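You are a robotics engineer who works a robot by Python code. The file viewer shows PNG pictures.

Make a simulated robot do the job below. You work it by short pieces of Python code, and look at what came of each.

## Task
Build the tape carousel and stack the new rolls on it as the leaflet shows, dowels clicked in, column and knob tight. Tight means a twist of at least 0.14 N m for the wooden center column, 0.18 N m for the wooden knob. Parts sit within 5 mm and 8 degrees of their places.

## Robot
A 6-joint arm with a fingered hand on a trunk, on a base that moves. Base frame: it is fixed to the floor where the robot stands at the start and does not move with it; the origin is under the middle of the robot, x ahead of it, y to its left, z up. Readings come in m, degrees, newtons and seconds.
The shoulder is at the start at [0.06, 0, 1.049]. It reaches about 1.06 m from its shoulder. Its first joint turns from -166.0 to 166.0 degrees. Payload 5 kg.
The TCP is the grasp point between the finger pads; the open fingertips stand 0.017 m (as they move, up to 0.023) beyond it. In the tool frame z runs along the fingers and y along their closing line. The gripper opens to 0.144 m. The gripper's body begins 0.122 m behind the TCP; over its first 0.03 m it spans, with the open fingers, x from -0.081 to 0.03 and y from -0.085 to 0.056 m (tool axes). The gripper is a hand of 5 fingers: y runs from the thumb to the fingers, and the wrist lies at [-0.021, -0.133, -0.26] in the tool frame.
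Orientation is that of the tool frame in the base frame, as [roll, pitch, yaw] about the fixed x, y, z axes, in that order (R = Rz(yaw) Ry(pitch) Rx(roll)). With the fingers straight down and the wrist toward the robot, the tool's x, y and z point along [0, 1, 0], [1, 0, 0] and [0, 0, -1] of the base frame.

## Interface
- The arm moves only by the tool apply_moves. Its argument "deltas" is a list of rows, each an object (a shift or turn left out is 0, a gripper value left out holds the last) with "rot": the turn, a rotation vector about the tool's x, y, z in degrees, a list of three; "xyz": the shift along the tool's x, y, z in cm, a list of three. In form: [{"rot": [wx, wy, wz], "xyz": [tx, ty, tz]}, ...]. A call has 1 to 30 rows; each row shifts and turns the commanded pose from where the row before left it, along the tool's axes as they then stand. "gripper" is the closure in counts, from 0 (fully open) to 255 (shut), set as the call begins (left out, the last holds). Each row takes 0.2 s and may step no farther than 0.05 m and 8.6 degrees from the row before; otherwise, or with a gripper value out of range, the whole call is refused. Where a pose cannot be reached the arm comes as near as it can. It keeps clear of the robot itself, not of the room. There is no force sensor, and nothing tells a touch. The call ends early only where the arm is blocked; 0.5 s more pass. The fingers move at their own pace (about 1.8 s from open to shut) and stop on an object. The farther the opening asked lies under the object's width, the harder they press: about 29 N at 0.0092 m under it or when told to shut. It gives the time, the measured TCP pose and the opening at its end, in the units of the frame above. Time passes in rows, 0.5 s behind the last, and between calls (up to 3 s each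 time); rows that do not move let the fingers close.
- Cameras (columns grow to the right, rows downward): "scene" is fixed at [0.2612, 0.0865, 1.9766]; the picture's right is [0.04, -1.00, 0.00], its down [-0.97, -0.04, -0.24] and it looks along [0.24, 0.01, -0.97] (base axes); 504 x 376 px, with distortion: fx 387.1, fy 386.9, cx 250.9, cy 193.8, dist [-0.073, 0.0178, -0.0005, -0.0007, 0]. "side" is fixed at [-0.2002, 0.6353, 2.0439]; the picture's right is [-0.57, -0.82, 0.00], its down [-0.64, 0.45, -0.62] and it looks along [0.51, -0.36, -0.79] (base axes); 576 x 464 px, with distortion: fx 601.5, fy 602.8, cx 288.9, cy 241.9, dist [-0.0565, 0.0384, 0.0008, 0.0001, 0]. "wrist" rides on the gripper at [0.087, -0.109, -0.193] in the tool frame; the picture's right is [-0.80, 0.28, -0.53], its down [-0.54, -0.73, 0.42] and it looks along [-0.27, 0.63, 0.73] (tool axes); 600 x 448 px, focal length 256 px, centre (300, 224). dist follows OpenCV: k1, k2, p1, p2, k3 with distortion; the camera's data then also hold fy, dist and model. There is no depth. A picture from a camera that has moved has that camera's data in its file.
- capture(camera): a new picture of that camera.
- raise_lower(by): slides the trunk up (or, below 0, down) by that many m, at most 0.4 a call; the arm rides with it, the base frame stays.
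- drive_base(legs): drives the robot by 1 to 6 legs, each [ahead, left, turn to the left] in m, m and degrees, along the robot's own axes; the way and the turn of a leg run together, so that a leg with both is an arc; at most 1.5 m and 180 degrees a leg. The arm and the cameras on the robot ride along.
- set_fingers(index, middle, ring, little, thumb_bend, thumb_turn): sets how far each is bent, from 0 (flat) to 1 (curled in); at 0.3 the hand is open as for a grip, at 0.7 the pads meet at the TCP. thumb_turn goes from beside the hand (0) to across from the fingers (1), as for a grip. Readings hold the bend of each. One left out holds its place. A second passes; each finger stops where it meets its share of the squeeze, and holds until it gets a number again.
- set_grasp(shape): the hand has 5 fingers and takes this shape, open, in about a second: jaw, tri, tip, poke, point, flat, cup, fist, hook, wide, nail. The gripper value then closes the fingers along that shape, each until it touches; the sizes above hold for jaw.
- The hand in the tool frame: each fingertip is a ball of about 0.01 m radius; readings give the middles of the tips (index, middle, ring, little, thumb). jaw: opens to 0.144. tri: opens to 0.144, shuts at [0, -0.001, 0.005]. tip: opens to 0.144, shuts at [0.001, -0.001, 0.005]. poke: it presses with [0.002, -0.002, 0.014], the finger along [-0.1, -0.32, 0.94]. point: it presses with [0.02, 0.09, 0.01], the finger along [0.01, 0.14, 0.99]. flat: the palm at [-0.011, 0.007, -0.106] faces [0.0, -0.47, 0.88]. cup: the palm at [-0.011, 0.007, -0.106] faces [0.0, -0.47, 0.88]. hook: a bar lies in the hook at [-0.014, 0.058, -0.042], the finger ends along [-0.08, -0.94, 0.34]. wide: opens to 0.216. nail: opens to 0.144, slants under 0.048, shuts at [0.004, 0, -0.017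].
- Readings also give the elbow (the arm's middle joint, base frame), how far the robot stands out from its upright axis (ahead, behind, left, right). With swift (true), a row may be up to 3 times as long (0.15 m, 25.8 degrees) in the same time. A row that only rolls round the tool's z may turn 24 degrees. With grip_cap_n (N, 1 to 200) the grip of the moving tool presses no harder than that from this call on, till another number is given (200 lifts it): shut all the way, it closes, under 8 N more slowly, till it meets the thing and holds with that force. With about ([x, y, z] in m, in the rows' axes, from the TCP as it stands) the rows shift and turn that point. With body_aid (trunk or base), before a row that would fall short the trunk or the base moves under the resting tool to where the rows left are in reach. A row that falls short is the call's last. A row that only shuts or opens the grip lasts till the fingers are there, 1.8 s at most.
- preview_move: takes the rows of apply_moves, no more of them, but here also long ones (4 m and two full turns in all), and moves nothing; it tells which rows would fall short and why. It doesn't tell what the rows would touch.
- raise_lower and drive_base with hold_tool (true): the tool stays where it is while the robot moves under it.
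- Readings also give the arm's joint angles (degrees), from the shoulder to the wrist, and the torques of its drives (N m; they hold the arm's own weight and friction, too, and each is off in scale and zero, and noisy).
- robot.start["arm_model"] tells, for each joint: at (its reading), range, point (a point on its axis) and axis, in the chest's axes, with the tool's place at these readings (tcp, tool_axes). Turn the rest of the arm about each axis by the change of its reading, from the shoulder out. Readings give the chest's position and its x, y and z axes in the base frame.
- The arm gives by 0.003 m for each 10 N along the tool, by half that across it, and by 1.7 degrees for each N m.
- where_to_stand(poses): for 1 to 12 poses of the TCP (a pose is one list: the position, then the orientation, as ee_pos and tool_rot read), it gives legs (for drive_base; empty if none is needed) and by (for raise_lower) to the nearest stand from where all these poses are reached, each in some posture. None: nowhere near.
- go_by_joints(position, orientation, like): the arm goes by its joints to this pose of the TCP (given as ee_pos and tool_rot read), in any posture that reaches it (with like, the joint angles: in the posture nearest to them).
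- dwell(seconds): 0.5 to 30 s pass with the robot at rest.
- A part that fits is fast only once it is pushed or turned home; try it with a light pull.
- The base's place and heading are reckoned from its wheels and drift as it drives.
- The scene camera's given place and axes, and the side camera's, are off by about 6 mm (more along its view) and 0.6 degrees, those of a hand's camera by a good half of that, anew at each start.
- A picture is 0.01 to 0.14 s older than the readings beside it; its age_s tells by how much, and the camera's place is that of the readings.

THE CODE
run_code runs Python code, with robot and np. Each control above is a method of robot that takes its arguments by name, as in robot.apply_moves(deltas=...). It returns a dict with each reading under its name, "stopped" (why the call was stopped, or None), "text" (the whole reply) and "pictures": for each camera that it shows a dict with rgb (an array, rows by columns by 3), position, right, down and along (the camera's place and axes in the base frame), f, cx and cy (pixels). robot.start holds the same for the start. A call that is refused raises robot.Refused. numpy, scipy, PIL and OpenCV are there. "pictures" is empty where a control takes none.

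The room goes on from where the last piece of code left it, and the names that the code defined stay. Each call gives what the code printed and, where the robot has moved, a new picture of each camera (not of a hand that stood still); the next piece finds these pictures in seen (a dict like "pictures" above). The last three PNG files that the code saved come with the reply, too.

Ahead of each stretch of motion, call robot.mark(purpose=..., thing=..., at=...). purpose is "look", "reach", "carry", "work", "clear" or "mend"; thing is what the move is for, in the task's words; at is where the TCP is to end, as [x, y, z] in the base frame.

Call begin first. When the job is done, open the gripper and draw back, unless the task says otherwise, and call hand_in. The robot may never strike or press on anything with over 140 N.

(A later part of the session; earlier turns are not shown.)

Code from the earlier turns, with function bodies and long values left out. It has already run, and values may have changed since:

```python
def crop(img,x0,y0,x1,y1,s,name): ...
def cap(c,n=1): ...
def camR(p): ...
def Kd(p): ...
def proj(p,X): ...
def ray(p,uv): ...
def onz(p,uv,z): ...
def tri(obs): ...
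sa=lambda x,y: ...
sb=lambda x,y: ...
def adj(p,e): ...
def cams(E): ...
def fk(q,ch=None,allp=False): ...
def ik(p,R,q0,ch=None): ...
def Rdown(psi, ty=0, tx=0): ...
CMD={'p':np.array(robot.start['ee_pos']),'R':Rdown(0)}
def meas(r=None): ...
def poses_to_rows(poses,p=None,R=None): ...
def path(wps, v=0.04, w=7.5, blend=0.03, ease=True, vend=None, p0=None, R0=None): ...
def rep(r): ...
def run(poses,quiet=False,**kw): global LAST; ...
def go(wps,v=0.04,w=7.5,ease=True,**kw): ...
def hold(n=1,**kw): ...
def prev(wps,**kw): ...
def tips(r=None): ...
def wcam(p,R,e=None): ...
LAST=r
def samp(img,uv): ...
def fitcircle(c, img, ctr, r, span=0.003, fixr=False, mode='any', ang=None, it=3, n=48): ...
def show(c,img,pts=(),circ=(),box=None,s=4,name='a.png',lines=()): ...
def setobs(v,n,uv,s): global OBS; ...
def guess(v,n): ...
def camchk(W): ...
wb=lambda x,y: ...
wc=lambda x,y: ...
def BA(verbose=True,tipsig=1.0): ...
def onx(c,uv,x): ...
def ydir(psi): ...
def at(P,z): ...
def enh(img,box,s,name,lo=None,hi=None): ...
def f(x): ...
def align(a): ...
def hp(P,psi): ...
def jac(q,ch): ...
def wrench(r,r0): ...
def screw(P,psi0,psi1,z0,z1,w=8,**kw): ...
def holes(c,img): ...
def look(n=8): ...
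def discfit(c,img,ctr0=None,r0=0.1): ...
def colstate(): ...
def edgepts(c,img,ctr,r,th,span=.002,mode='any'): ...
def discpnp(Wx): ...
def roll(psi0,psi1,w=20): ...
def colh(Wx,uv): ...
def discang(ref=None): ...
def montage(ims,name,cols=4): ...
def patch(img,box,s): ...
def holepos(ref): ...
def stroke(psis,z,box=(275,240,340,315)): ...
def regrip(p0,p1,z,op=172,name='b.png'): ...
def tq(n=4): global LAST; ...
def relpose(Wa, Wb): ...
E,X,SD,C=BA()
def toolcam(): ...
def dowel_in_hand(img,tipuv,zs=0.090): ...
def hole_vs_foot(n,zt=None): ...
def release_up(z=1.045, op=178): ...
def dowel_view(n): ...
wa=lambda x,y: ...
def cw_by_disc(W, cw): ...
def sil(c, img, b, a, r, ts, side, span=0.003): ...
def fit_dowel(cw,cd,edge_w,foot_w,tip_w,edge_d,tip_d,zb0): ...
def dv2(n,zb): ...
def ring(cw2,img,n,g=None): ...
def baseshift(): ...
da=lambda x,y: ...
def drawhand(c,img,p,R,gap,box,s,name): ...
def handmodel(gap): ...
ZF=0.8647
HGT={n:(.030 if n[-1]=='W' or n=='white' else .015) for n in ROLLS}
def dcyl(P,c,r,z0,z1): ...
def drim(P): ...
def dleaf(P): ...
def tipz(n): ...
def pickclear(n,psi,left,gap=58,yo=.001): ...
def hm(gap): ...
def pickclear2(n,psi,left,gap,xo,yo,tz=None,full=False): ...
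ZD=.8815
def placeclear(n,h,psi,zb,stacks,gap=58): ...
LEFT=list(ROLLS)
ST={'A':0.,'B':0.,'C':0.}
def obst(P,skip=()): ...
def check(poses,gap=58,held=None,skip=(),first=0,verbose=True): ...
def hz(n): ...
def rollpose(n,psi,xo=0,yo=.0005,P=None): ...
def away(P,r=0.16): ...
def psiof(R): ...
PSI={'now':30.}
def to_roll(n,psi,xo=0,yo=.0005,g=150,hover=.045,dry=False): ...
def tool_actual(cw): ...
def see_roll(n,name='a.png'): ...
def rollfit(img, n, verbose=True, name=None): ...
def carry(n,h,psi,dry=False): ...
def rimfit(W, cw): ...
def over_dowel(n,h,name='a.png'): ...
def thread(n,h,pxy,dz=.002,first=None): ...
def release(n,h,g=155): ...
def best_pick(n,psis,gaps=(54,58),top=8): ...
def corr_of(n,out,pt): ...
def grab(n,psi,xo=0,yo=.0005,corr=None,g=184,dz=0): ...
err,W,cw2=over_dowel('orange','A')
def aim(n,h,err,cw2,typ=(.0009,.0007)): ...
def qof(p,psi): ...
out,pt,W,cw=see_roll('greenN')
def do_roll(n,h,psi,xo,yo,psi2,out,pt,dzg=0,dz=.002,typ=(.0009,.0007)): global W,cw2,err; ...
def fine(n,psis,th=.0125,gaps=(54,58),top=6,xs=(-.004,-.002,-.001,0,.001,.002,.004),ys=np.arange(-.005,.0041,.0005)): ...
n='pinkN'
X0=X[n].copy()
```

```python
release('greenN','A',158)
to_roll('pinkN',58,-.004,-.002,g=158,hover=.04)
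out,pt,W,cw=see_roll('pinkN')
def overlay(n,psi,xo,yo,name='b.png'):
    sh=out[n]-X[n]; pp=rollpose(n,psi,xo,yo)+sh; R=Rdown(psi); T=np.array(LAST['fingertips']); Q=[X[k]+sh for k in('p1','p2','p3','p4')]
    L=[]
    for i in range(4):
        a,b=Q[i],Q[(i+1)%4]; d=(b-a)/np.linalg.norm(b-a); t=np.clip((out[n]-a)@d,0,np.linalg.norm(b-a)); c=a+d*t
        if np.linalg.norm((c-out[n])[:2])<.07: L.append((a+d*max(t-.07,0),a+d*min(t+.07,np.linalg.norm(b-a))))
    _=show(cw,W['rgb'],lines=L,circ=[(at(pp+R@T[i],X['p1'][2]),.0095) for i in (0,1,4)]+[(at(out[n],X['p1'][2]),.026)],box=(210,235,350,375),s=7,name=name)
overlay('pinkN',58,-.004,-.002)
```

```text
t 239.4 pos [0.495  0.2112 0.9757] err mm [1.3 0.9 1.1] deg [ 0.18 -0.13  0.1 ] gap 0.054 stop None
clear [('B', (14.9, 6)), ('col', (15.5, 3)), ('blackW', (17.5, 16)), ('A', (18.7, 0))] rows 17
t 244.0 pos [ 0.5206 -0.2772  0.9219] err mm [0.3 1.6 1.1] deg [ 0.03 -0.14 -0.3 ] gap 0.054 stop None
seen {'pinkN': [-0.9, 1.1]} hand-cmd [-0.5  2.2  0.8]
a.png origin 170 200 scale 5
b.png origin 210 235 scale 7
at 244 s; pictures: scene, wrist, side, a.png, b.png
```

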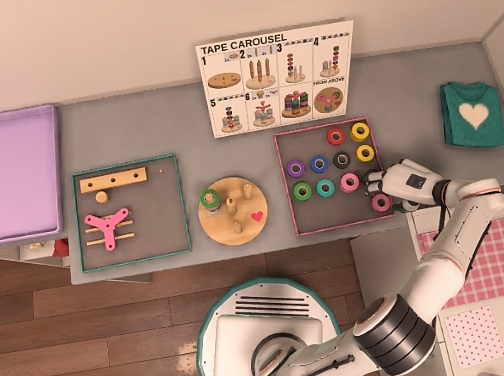

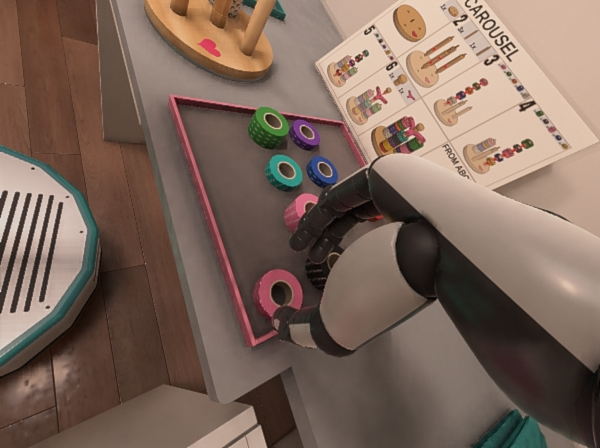

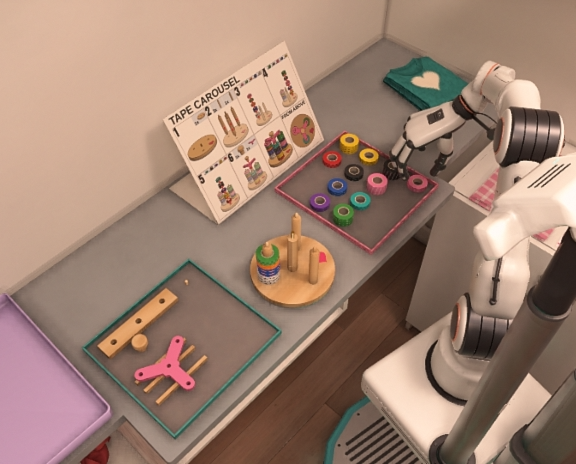

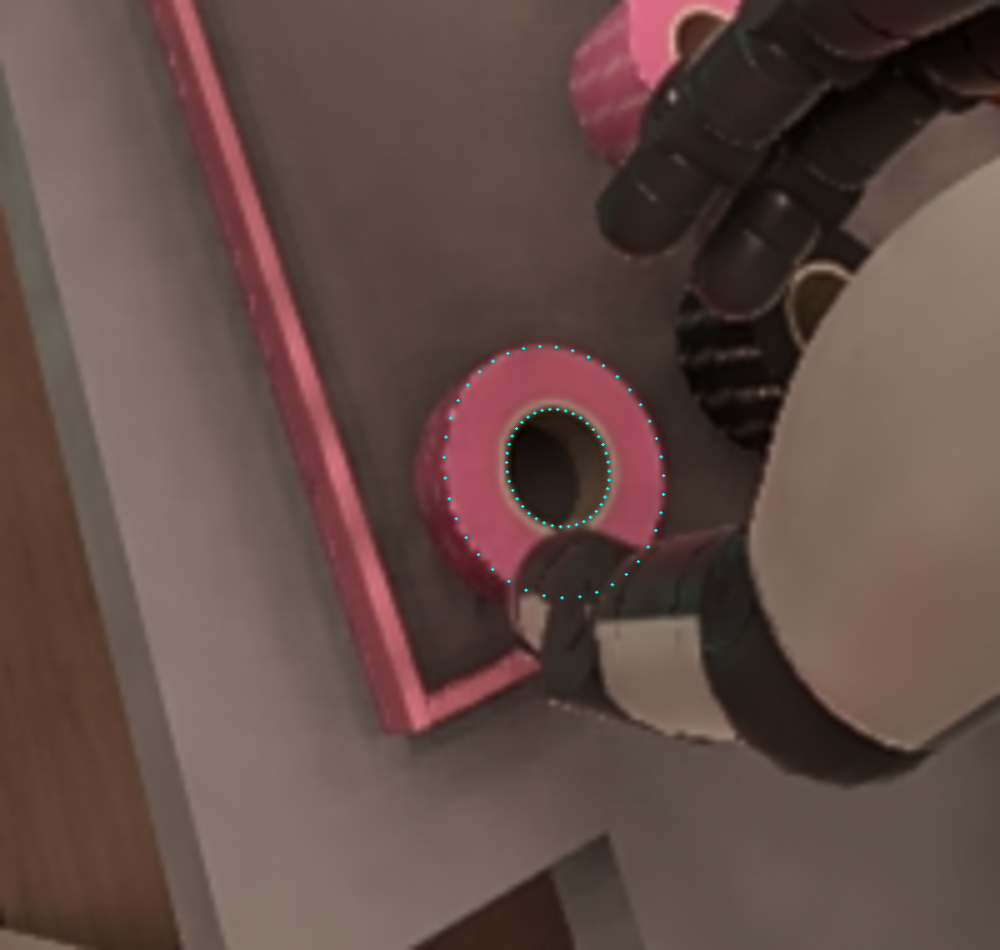

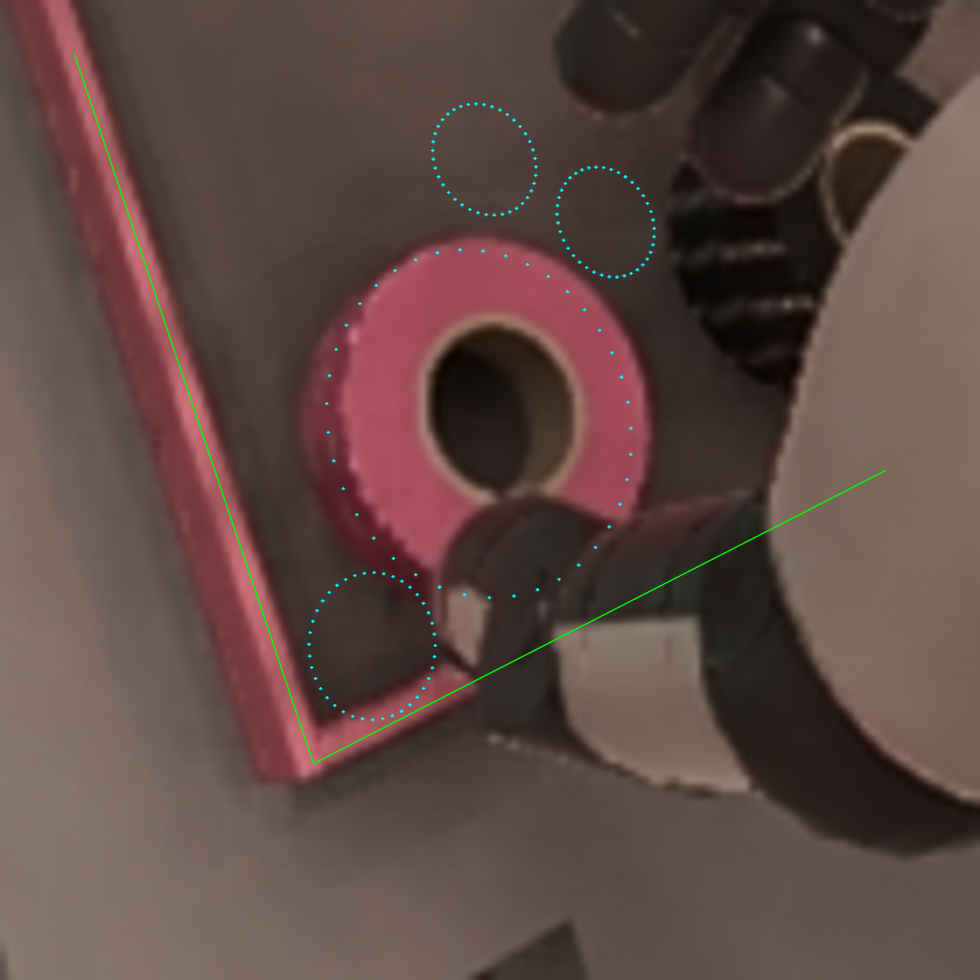

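```python
def rim_edges(n,i,ts):
    Q=[X[k] for k in('p1','p2','p3','p4')]; a,b=Q[i],Q[(i+1)%4]; d=(b-a)/np.linalg.norm(b-a); nn=np.array([d[1],-d[0],0]); 
    c=out[n]; nn*=np.sign((c-a)@nn); t0=(c-a)@d; s=np.linspace(-.008,.008,81); prof=0
    for t in ts: prof=prof+samp(W['rgb'],proj(cw,a+d*(t0+t)+s[:,None]*nn))[:,0]/len(ts)
    print('rim',i,'model centre line is',round((c-a)@nn*1000,1),'mm from the roll; red profile (outward -> inward)'); print(np.c_[s*1000,prof][::3].round(1).T)
rim_edges('pinkN',1,np.linspace(.020,.034,8)); rim_edges('pinkN',2,np.linspace(-.02,.02,12))
```

```text
rim 1 model centre line is 34.6 mm from the roll; red profile (outward -> inward)
[[ -8.   -7.4  -6.8  -6.2  -5.6  -5.   -4.4  -3.8  -3.2  -2.6  -2.   -1.4  -0.8  -0.2   0.4   1.    1.6   2.2   2.8   3.4   4.    4.6   5.2   5.8   6.4   7.
    7.6]
 [ 79.   77.5  75.4  74.   72.9  70.6  67.2  63.6  61.5  61.4  60.5  57.7  62.6  88.6 126.2 148.7 153.6 154.1 152.6 143.9 125.3  98.   70.6  56.3  53.1  52.6
   53.2]]
rim 2 model centre line is 42.4 mm from the roll; red profile (outward -> inward)
[[ -8.   -7.4  -6.8  -6.2  -5.6  -5.   -4.4  -3.8  -3.2  -2.6  -2.   -1.4  -0.8  -0.2   0.4   1.    1.6   2.2   2.8   3.4   4.    4.6   5.2   5.8   6.4   7.
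    7.6]
 [ 99.3 108.  115.2 115.8 115.4 117.  118.8 123.2 138.7 165.4 185.5 188.8 186.7 184.4 167.5 128.5  89.5  69.9  65.2  65.1  65.2  65.2  65.1  65.4  67.1  69.8
   71.4]]
at 244 s; pictures: none, as the robot has not moved
```

```python
X['p3']=X['p3']+np.array([-.237,.972,0])*.0011; X['p2']=X['p2']+np.array([-.237,.972,0])*.0005
for th in (.019,.0205): print(th); fine('pinkN',range(54,68,2),th,gaps=(54,),top=4,xs=(-.007,-.006,-.005,-.004,-.003,-.002))
for ang in (50,58,66):
  for s in (.011,.014,.017):
    X[n]=X0+s*np.array([np.cos(np.radians(ang)),np.sin(np.radians(ang)),0]); print(ang,s,end=' '); fine('pinkN',range(56,76,2),.0125,gaps=(54,),top=1,xs=(-.004,-.002,0),ys=(-.001,0,.001)); X[n]=X0.copy()
```

```text
0.019
(2.55, 56, 54, -0.007, -0.001, {'rim': 3.1, 'blackW': 4.3, 'pinkN': 2.9})
(2.55, 58, 54, -0.007, -0.001, {'rim': 3.5, 'blackW': 6.0, 'pinkN': 2.9})
(2.45, 60, 54, -0.007, -0.001, {'rim': 2.8, 'blackW': 7.7, 'pinkN': 2.9})
(2.25, 54, 54, -0.007, -0.001, {'rim': 2.7, 'blackW': 2.6, 'pinkN': 2.9})
0.0205
(3.25, 58, 54, -0.005, -0.0005, {'rim': 3.6, 'blackW': 4.6, 'pinkN': 3.5})
(3.15, 56, 54, -0.007, -0.001, {'rim': 4.3, 'blackW': 4.7, 'pinkN': 3.5})
(3.15, 60, 54, -0.007, -0.001, {'rim': 4.0, 'pinkN': 3.5})
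(3.05, 62, 54, -0.007, -0.001, {'rim': 3.4, 'pinkN': 3.5})
50 0.011 (1.5, 60, 54, -0.004, -0.001, {'rim': 2.1, 'pinkW': 7.8, 'blackW': 2.3, 'pinkN': 1.7})
50 0.014 (1.9, 62, 54, -0.004, 0.0, {'rim': 2.1, 'pinkW': 5.5, 'blackW': 3.7, 'pinkN': 2.2})
50 0.017 (2.0, 62, 54, -0.004, 0.0, {'rim': 3.5, 'pinkW': 3.0, 'blackW': 3.4, 'pinkN': 2.2})
58 0.011 (2.0, 60, 54, -0.004, 0.0, {'rim': 2.5, 'blackW': 3.8, 'pinkN': 2.2})
58 0.014 (2.1, 62, 54, -0.002, 0.0, {'rim': 2.2, 'pinkW': 5.3, 'blackW': 3.7, 'pinkN': 2.5})
58 0.017 (2.4, 62, 54, -0.002, 0.0, {'rim': 3.9, 'pinkW': 2.6, 'blackW': 3.8, 'pinkN': 2.5})
66 0.011 (2.1, 60, 54, -0.002, 0.0, {'rim': 2.2, 'blackW': 3.3, 'pinkN': 2.5})
66 0.014 (2.4, 60, 54, -0.002, 0.0, {'rim': 4.1, 'pinkW': 5.6, 'blackW': 3.9, 'pinkN': 2.5})
66 0.017 (2.5, 60, 54, 0, 0.0, {'rim': 4.9, 'pinkW': 3.3, 'blackW': 2.6, 'pinkN': 2.5})
at 244 s; pictures: none, as the robot has not moved
```

```python
c=corr_of('pinkN',out,pt); print(c)
p1=rollpose('pinkN',59,-.005,-.001)+c; p1[2]=ZF+.0185+.0046
d=np.array([np.cos(np.radians(57)),np.sin(np.radians(57)),0])
p2=p1+d*.018
T0=np.array(LAST['fingertips'])
go([(p1+[0,0,.012],Rdown(59),.015),(p1,Rdown(59),.006),(p1+d*.0005,Rdown(59),.0005),(p2,Rdown(60),.005)]); PSI['now']=60
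print((np.array(LAST['fingertips'])-T0)[[0,1,4]]*1000)
X[n]=X0+.015*np.array([np.cos(np.radians(53)),np.sin(np.radians(53)),0])
out,pt,W,cw=see_roll('pinkN'); print(out, (out.get('pinkN',X[n])-X0)*1000, Rdown(60).T@(out.get('pinkN',X[n])-pt)*1000)
```

```text
[-0.0003 -0.0003  0.    ]
t 246.3 pos [ 0.5279 -0.2646  0.8896] err mm [-0.6 -0.2  1.8] deg [ 0.15  0.26 -0.2 ] gap 0.0539 stop None
[[ 0.   0.   0. ]
 [ 0.4 -1.7  0.3]
 [ 0.   0.   0. ]]
seen {'teal': [-1.2, -0.8], 'pinkN': [-0.6, 0.9]} hand-cmd [ 0.4  0.6 -0.5]
a.png origin 170 200 scale 5
{'teal': array([ 0.5597, -0.1176,  0.8797]), 'pinkN': array([ 0.5311, -0.2697,  0.8797])} [ 8.4683 12.8494  0.    ] [-4.9388 -4.0297  7.613 ]
at 246 s; pictures: scene, wrist, side, a.png
```

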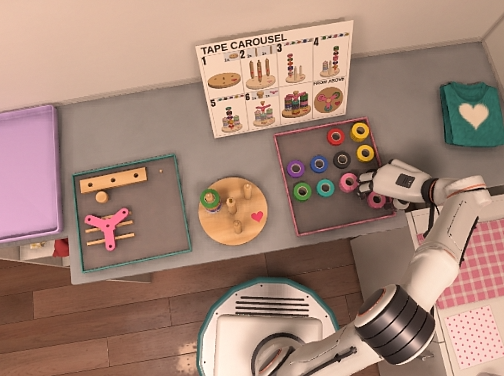

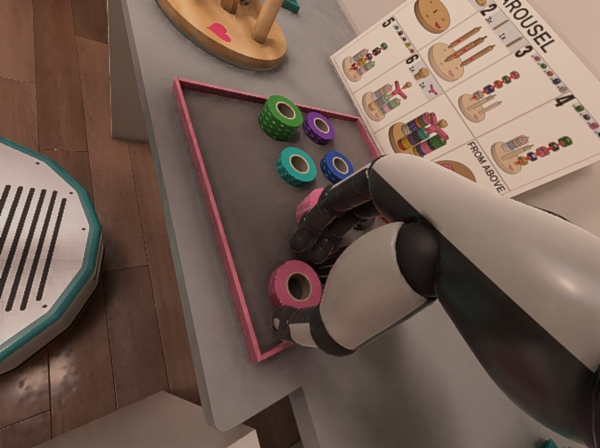

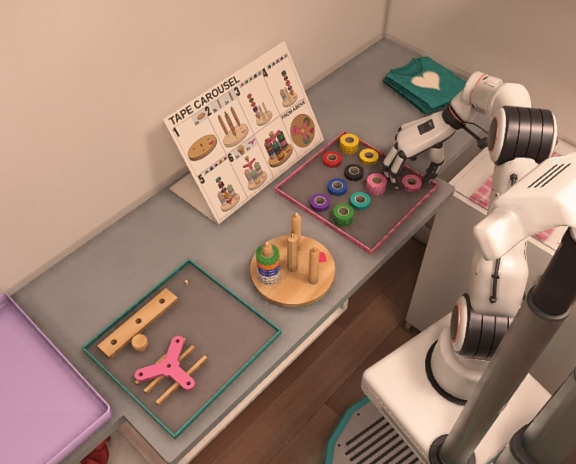

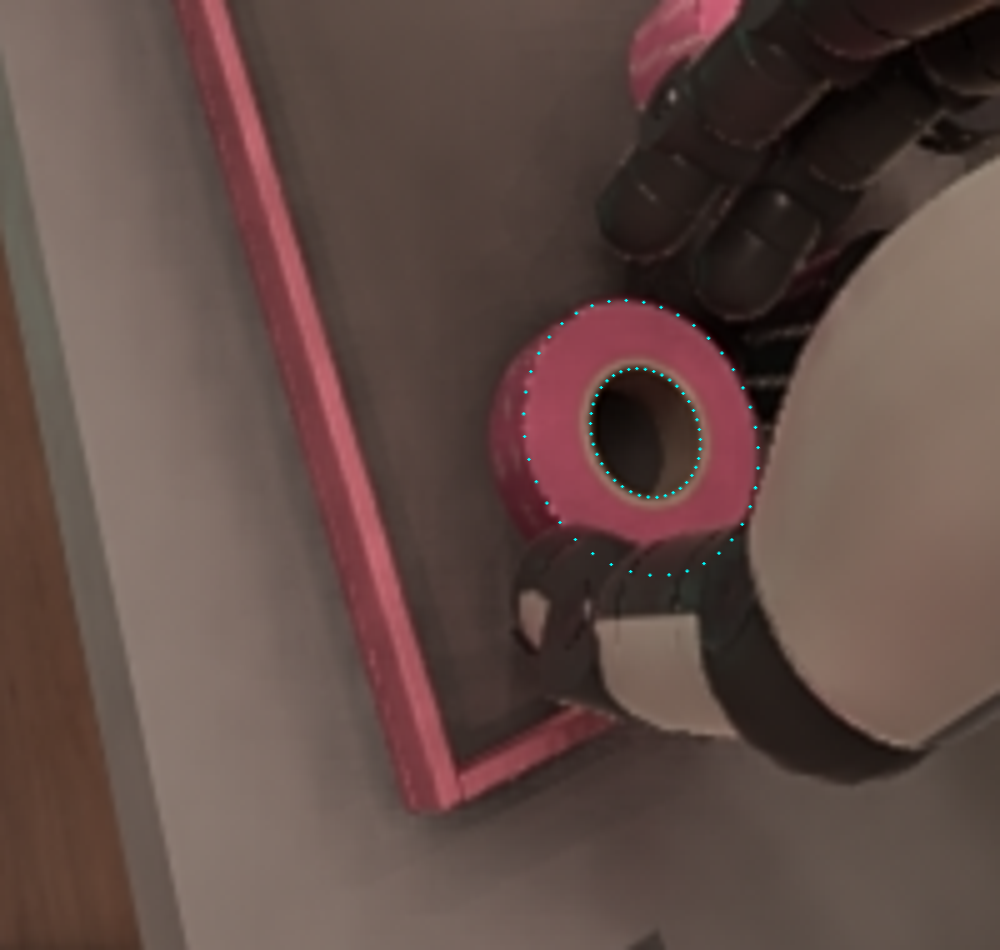

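```python
X[n]=out[n].copy(); print(pickclear2(n,62,LEFT,54,-.002,-.0005,tz=ZF+.0125,full=True))
c=at(-(pt-CMD['p']),0); p=rollpose(n,62,-.002,-.0005)+c+[0,0,.0003]
T0=np.array(LAST['fingertips'])
go([(at(p,CMD['p'][2]-.0015),Rdown(62),.004),(p,Rdown(62),.005)]); PSI['now']=62
print((np.array(LAST['fingertips'])-T0)[[0,1,4]]*1000)
hold(1,gripper=184); print(np.array(LAST['fingertips'])[[0,1,4]]*1000)
def finish_roll(n,h,psi2,dz=.002,typ=(.0009,.0007)):
    global err,W,cw2
    Wg=cap('wrist',6); ci,x,res=rollfit(Wg['rgb'],n)
    if not(.040<LAST['finger_gap']<.048 and np.abs(x[:2]).max()<.005 and np.abs(x[3:5]).max()<.06 and x[2]-(hz(n)-HGT[n])<.002): print('CHECK GRIP'); crop(Wg['rgb'],200,200,380,380,5,'a.png'); return False
    carry(n,h,psi2)
    err,W,cw2=over_dowel(n,h,name='b.png'); a=aim(n,h,err,cw2,typ); print('aim',a)
    if np.linalg.norm(err)>.005: print('CHECK AIM'); return False
    thread(n,h,a,dz=dz)
    W=cap('wrist',6); crop(W['rgb'],130,160,400,430,4,'a.png'); return True
finish_roll('pinkN','A',28,dz=.001)
```

```text
{'rim': np.float64(3.1), 'leaf': np.float64(233.5), 'pinkW': np.float64(3.7), 'blackW': np.float64(3.4), 'pinkN': np.float64(2.0)}
t 247.5 pos [ 0.5294 -0.2671  0.8829] err mm [0.2 1.9 1.8] deg [ 0.28  0.31 -0.2 ] gap 0.0539 stop None
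[[ 0.   0.   0. ]
 [ 0.8  0.7 -0.6]
 [-0.1  1.3  0.8]]
t 248.2 pos [ 0.5291 -0.2671  0.8828] err mm [-0.1  1.9  1.7] deg [ 0.28  0.31 -0.2 ] gap 0.0446 stop None
[[ 11.9  32.1   5.9]
 [-11.5  32.1   5.6]
 [  0.1 -33.2   3.7]]
roll in hand: core fit [-2.4  0.6  1.1] 0.23 full [-2.4  0.6  1. ] tilt [-0.4 -0.3] r 12.45 cost 33.4
clear [('A', (9.7, 17)), ('col', (13.2, 15)), ('B', (20.6, 13)), ('pinkW', (29.5, 3))] rows 18
t 253.1 pos [0.4954 0.2118 1.0342] err mm [1.3 0.5 1.1] deg [0.08 0.49 0.1 ] gap 0.0428 stop None
rim [ 1.3 -0.1  0. ] 100.7 0.14 arc 194
roll in hand: core fit [-2.9  0.9  1.1] 0.5 full [-3.   0.6  1.4] tilt [0.5 0.2] r 12.73 cost 39.6
hand-cmd [ 1.3  0.7 -0.4] ee-cmd [1.3 0.5 1.1] roll-dowel [ 2.8 -1.8  0. ]
b.png origin 100 160 scale 4
aim [0.4916 0.2131]
t 254.9 pos [0.493  0.2126 0.9903] err mm [ 1.4 -0.5  1.7] deg [-0.09 -0.05  0.2 ] gap 0.0428 stop None
tips [[12.6, 30.099999999999998, 5.1000000000000005], [-12.1, 32.099999999999994, 5.0], [-0.9, -32.9, 4.3]] before [[12.1, 29.9, 5.0], [-12.1, 32.099999999999994, 5.0], [0.1, -33.2, 3.7]]
at 255 s; pictures: scene, wrist, side, b.png, a.png
```

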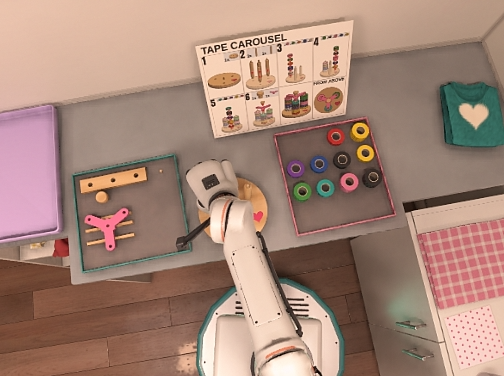

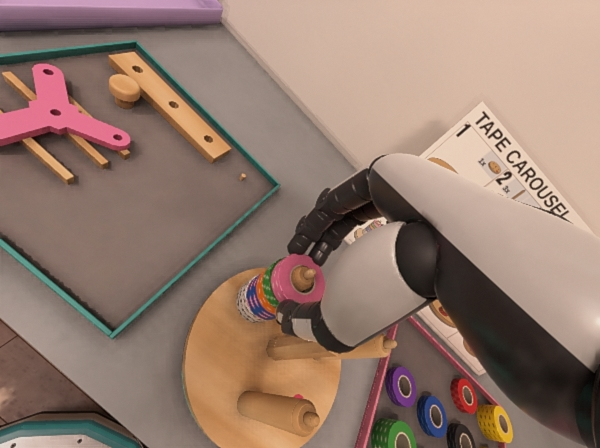

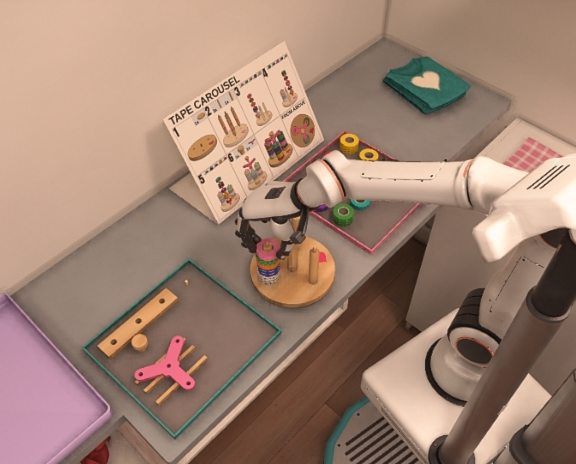

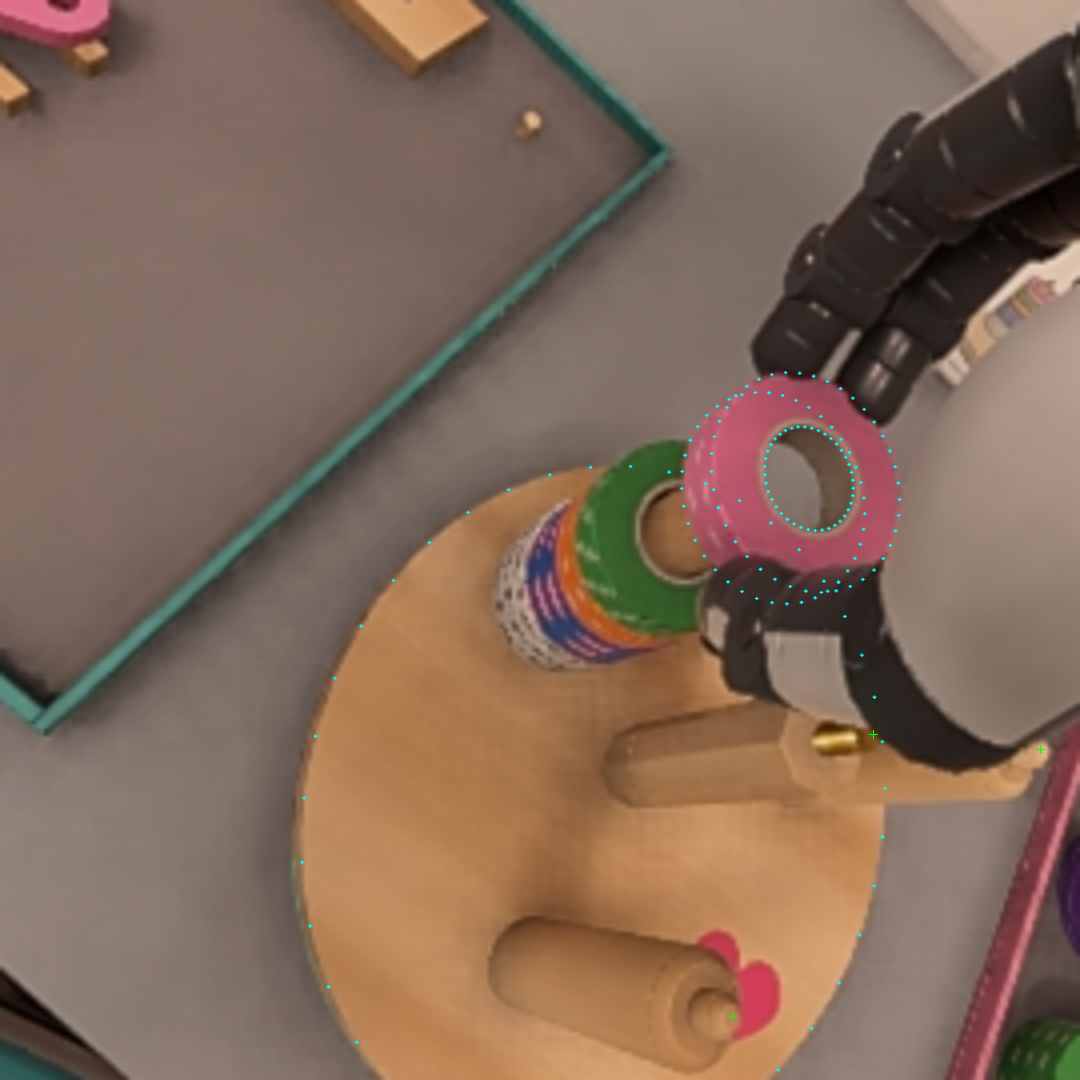

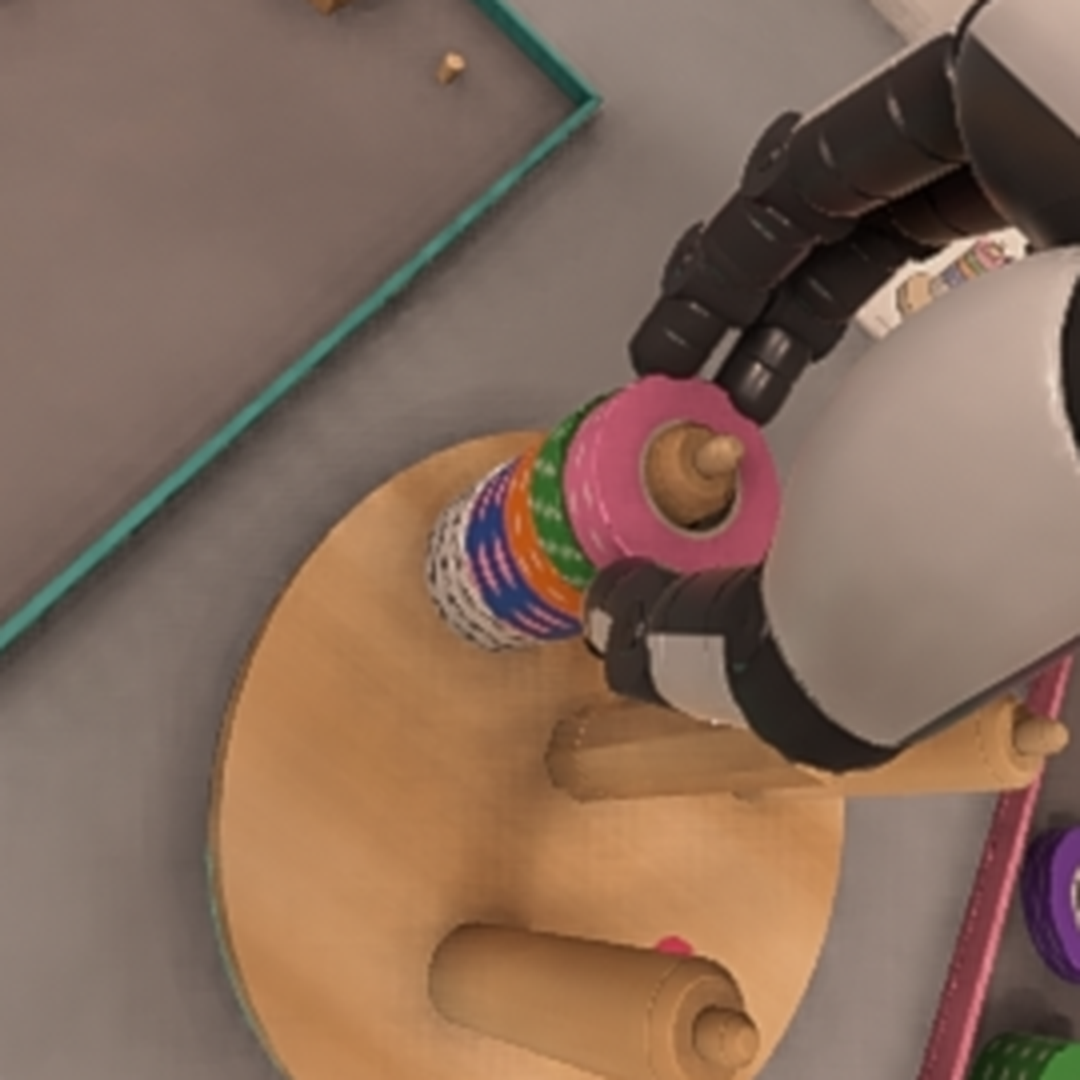

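```python
fine('yellowN',range(-180,180,6),.0125,gaps=(54,),top=10,xs=(-.006,-.004,-.002,0,.002,.004,.006),ys=np.arange(-.003,.0031,.001))
S2=dict(ST); S2['A']=.105
for psi in (10,25,40,55,70): print(psi,[np.round(placeclear('yellowN','B',psi,ZD+dz,S2,54)[::2],1).tolist() for dz in (.002,.006,.010,.014)])
```

```text
(1.9, 156, 54, 0.002, 0.0, {'rim': 3.3, 'yellowW': 2.5, 'yellowN': 2.5, 'blackN': 5.6, 'blackW': 2.0})
(1.6, 60, 54, -0.006, -0.001, {'rim': 2.1, 'yellowW': 5.5, 'yellowN': 1.9, 'blackN': 1.9})
(1.1, 150, 54, 0.002, -0.001, {'rim': 1.2, 'yellowW': 7.7, 'yellowN': 1.5, 'blackN': 1.4, 'blackW': 7.0})
(-0.3, 54, 54, -0.006, -0.003, {'rim': 6.1, 'yellowW': -0.0, 'yellowN': -0.0, 'blackN': 6.1})
(-0.6, 66, 54, -0.004, -0.002, {'rim': -0.4, 'yellowN': 0.7, 'blackN': -0.4})
(-1.2, 144, 54, 0, -0.003, {'rim': -0.9, 'yellowN': -0.5, 'blackN': -1.2})
(-2.0, -132, 54, 0.004, 0.003, {'rim': -1.0, 'yellowW': 4.0, 'yellowN': -0.7, 'blackW': -1.8})
(-2.1, -126, 54, 0.006, 0.003, {'rim': -1.8, 'yellowN': -1.1, 'blackW': 0.6})
(-2.5, 162, 54, 0, 0.003, {'rim': 3.7, 'yellowW': -1.2, 'yellowN': 0.5, 'blackW': -2.5})
(-3.0, 72, 54, -0.002, -0.003, {'rim': -2.9, 'yellowN': -0.5, 'blackN': -2.6})
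10 [[12.5, -2.3], [13.2, 1.1], [13.9, 4.3], [14.6, 7.7]]
25 [[22.2, -2.3], [23.0, 1.1], [24.0, 4.3], [25.0, 7.7]]
40 [[27.7, -2.3], [28.7, 1.1], [30.1, 4.3], [31.6, 7.7]]
55 [[23.5, -2.3], [25.3, 1.1], [27.4, 4.3], [28.6, 7.7]]
70 [[14.6, -2.3], [14.6, 1.1], [14.6, 4.3], [14.6, 7.7]]
at 255 s; pictures: none, as the robot has not moved
```

```python
for xo in (-.006,-.005,-.004,-.003,-.002):
    fine('yellowN',range(54,66,1),.013,gaps=(52,54,56),top=1,xs=(xo,),ys=np.arange(-.003,.0031,.0005))
print(qof(rollpose('yellowN',59),59))
```

```text
(2.5, 57, 56, -0.006, -0.001, {'rim': 3.3, 'yellowW': 2.8, 'yellowN': 2.9, 'blackN': 4.0})
(2.05, 58, 54, -0.005, -0.0005, {'rim': 2.5, 'yellowW': 2.6, 'yellowN': 2.3, 'blackN': 4.5})
(1.5, 58, 56, -0.004, -0.002, {'rim': 2.3, 'yellowW': 1.8, 'yellowN': 1.7, 'blackN': 5.2})
(1.25, 59, 56, -0.003, -0.002, {'rim': 1.4, 'yellowW': 1.8, 'yellowN': 1.6, 'blackN': 5.4})
(0.7, 59, 56, -0.002, -0.0025, {'rim': 1.1, 'yellowW': 0.8, 'yellowN': 1.0, 'blackN': 6.3})
(array([  33.,   46.,    0.,   68.,   14.,   86., -131.]), np.float64(0.0))
at 255 s; pictures: none, as the robot has not moved
```

```python
release('pinkN','A',156)
to_roll('yellowN',58,-.005,-.0005,g=156,hover=.045)
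out,pt,W,cw=see_roll('yellowN'); overlay('yellowN',58,-.005,-.0005)
crop(W['rgb'],300,0,600,230,4,'c.png')
```

```text
t 256.4 pos [0.4928 0.213  0.99  ] err mm [ 1.2 -0.1  1.4] deg [-0.09 -0.05  0.2 ] gap 0.0557 stop None
clear [('col', (11.4, 3)), ('A', (17.6, 0)), ('yellowW', (20.3, 15)), ('B', (24.3, 5))] rows 16
t 260.7 pos [ 0.6707 -0.2368  0.9266] err mm [-0.7  0.6  0.8] deg [ 0.05  0.08 -0.1 ] gap 0.0558 stop None
seen {'yellowW': [-1.0, 0.3], 'yellowN': [-0.8, 0.2], 'blueN': [-0.8, -0.4], 'blackN': [-0.9, 0.0], 'teal': [-0.4, -0.3], 'pinkW': [-0.1, 1.5], 'blackW': [-0.6, 0.4]} hand-cmd [ 0.1  0.1 -1.3]
a.png origin 170 200 scale 5
b.png origin 210 235 scale 7
at 261 s; pictures: scene, wrist, side, a.png, b.png, c.png
```

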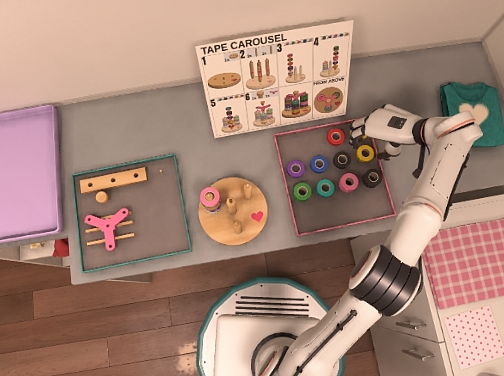

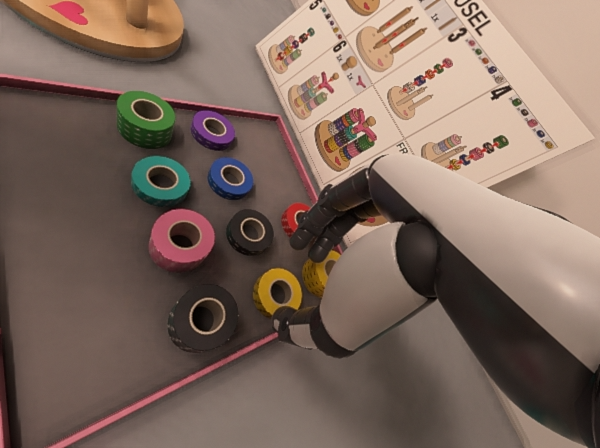

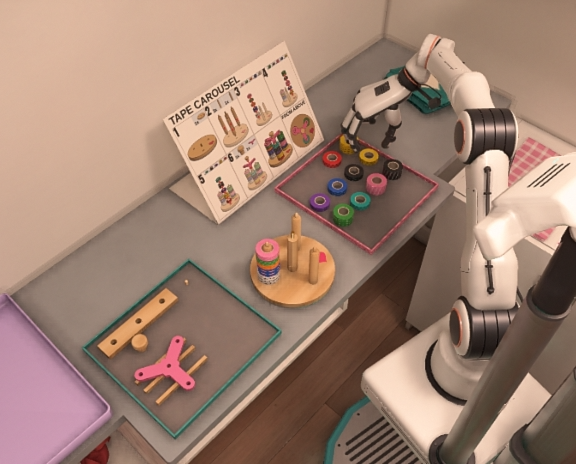

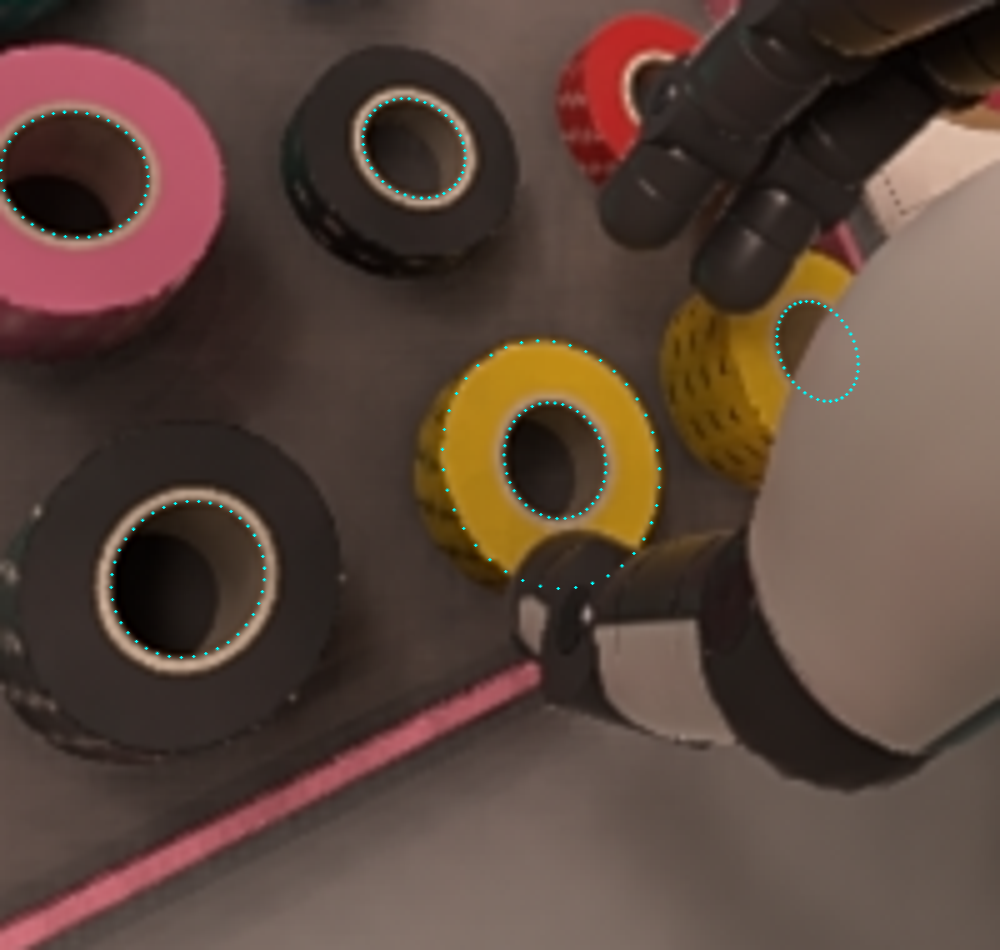

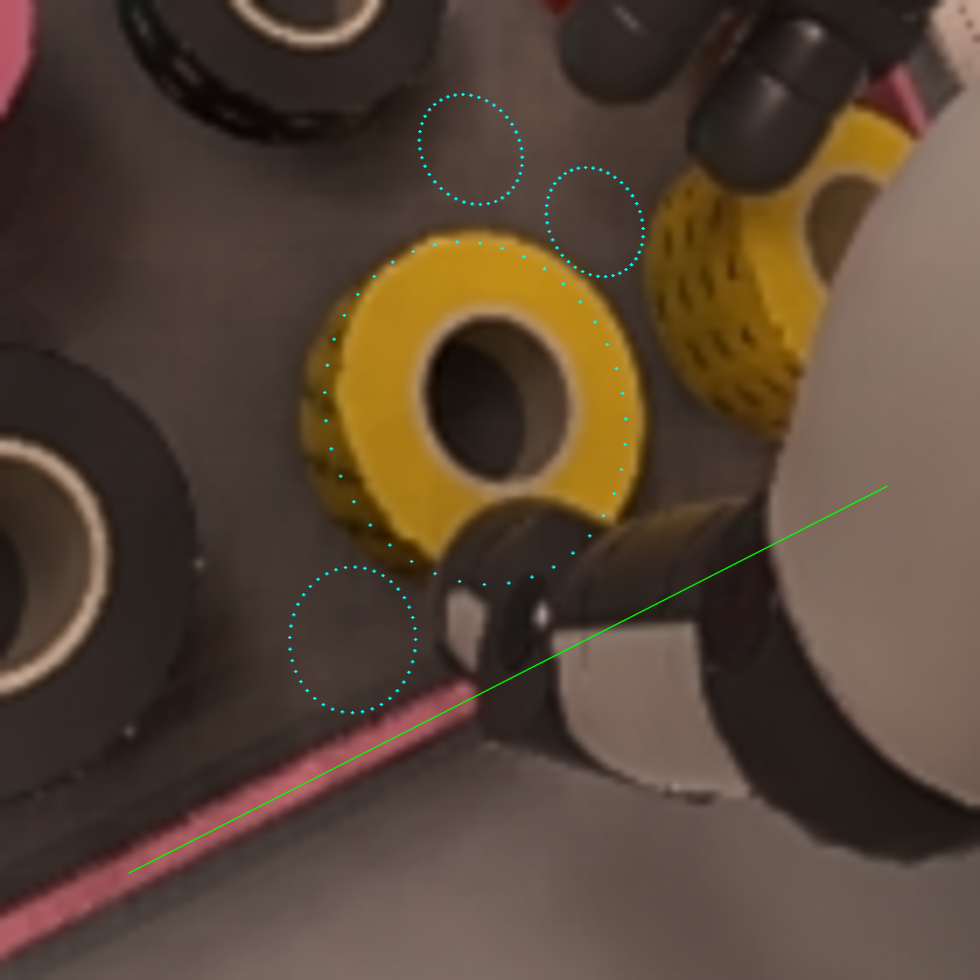

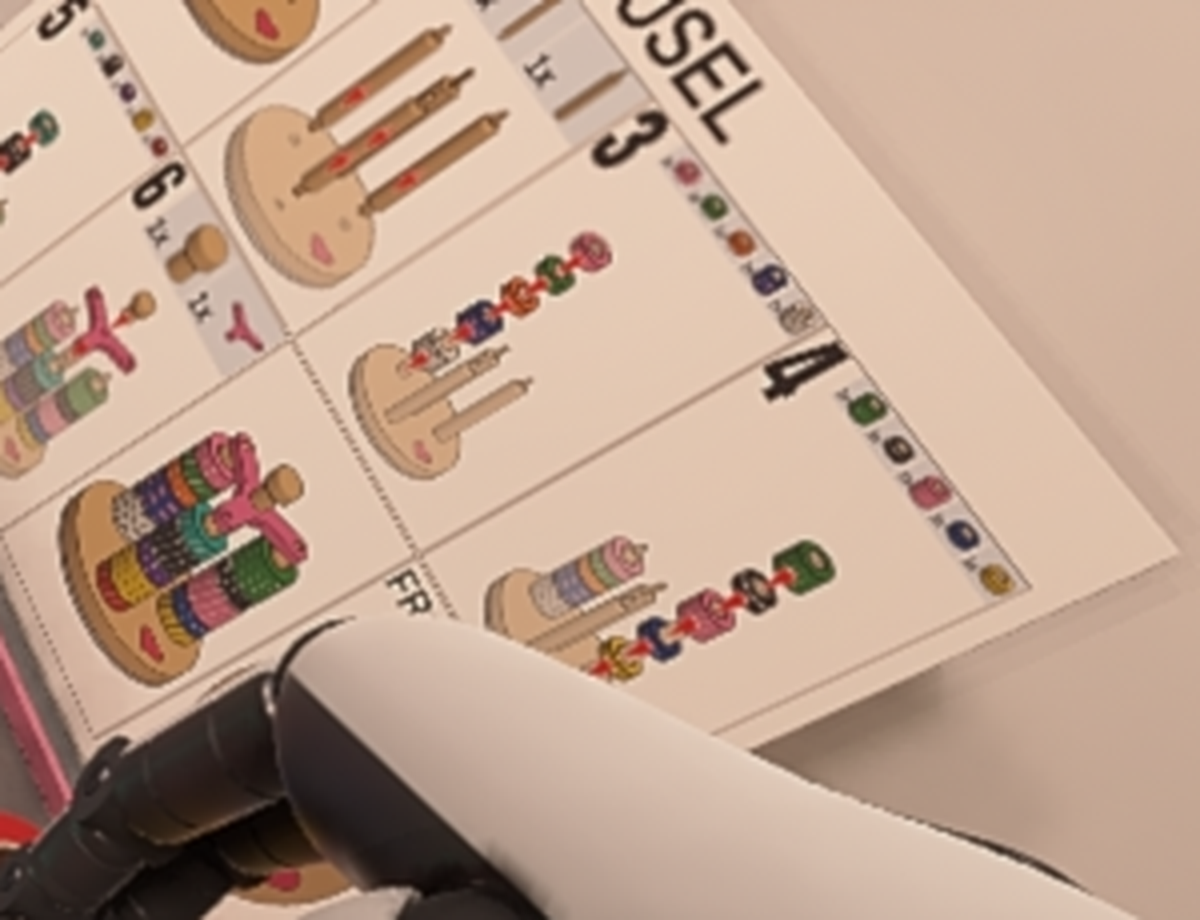

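```python
def grab(n,psi,xo=0,yo=.0005,corr=None,g=184,dz=0,xo2=None,yo2=None):
    c=(0 if corr is None else at(corr,0))+np.array([0,0,dz]); p=rollpose(n,psi,xo,yo)+c; R=Rdown(psi)
    T0=np.array(LAST['fingertips'])*1000; wp=[(p+[0,0,.014],R,.015),(p,R,.007)]
    if xo2 is not None:
        p2=rollpose(n,psi,xo2,yo if yo2 is None else yo2)+c; wp+=[(p2,R,.002)]
    go(wp)
    T=np.array(LAST['fingertips'])*1000; print('open tips',np.round(T[[0,1,4]],1).tolist(),'change',np.round(T-T0,1)[[0,1,4]].tolist())
    if LAST['ee_pos'][2]-p[2]>.0042 or (T-T0)[[0,1,4],2].min()<-2.8: print('HELD UP'); return False
    hold(1,gripper=g); T=np.array(LAST['fingertips'])*1000; print('shut tips',np.round(T[[0,1,4]],1).tolist()); return True
c=corr_of('yellowN',out,pt); print(c)
if grab('yellowN',58,-.005,-.0005,corr=c,dz=.0008,xo2=-.0028,yo2=-.001):
    Wg=cap('wrist',6); ci,x,res=rollfit(Wg['rgb'],'yellowN'); crop(Wg['rgb'],200,200,380,380,5,'a.png')
    if np.abs(x[:2]).max()<.005 and np.abs(x[3:5]).max()<.06 and x[2]<.003:
        carry('yellowN','B',45)
        err,W,cw2=over_dowel('yellowN','B',name='b.png'); print(aim('yellowN','B',err,cw2),CMD['p'])
```

```text
[-0.0012  0.0004  0.    ]
t 262.4 pos [ 0.6717 -0.2366  0.8838] err mm [-0.6  1.1  2.2] deg [-0.03  0.14 -0.2 ] gap 0.0557 stop None
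open tips [[12.6, 37.6, 4.6], [-12.5, 38.1, 5.8], [0.6, -38.6, 4.2]] change [[0.0, 0.0, 0.0], [0.0, 0.0, 0.0], [-0.2, 1.0, 0.7]]
t 263.5 pos [ 0.6721 -0.2376  0.8826] err mm [-0.2  0.1  1. ] deg [-0.   0.  -0.1] gap 0.0432 stop None
shut tips [[11.6, 30.0, 4.8], [-11.3, 33.0, 6.2], [0.2, -31.9, 3.7]]
roll in hand: core fit [-3.4  1.6  1.1] 0.17 full [-3.5  1.7  1.4] tilt [ 0.8 -0.1] r 12.46 cost 30.7
clear [('B', (9.7, 15)), ('col', (30.1, 15)), ('blackW', (31.2, 3)), ('yellowW', (33.5, 3))] rows 16
t 267.4 pos [0.5254 0.1135 1.035 ] err mm [0.4 1.6 1.9] deg [0.14 0.42 0.2 ] gap 0.0437 stop None
rim [-0.7  0.1  0. ] 100.16 0.08 arc 202
roll in hand: core fit [-3.7  0.5  1.1] 0.27 full [-3.6  0.5  1.1] tilt [ 1.1 -0.5] r 12.55 cost 47.0
hand-cmd [0.6 2.  1.5] ee-cmd [0.4 1.6 1.9] roll-dowel [ 3.  -0.6  0. ]
b.png origin 100 160 scale 4
[0.5219 0.1132] [0.525  0.1119 1.0331]
at 267 s; pictures: scene, wrist, side, a.png, b.png
```

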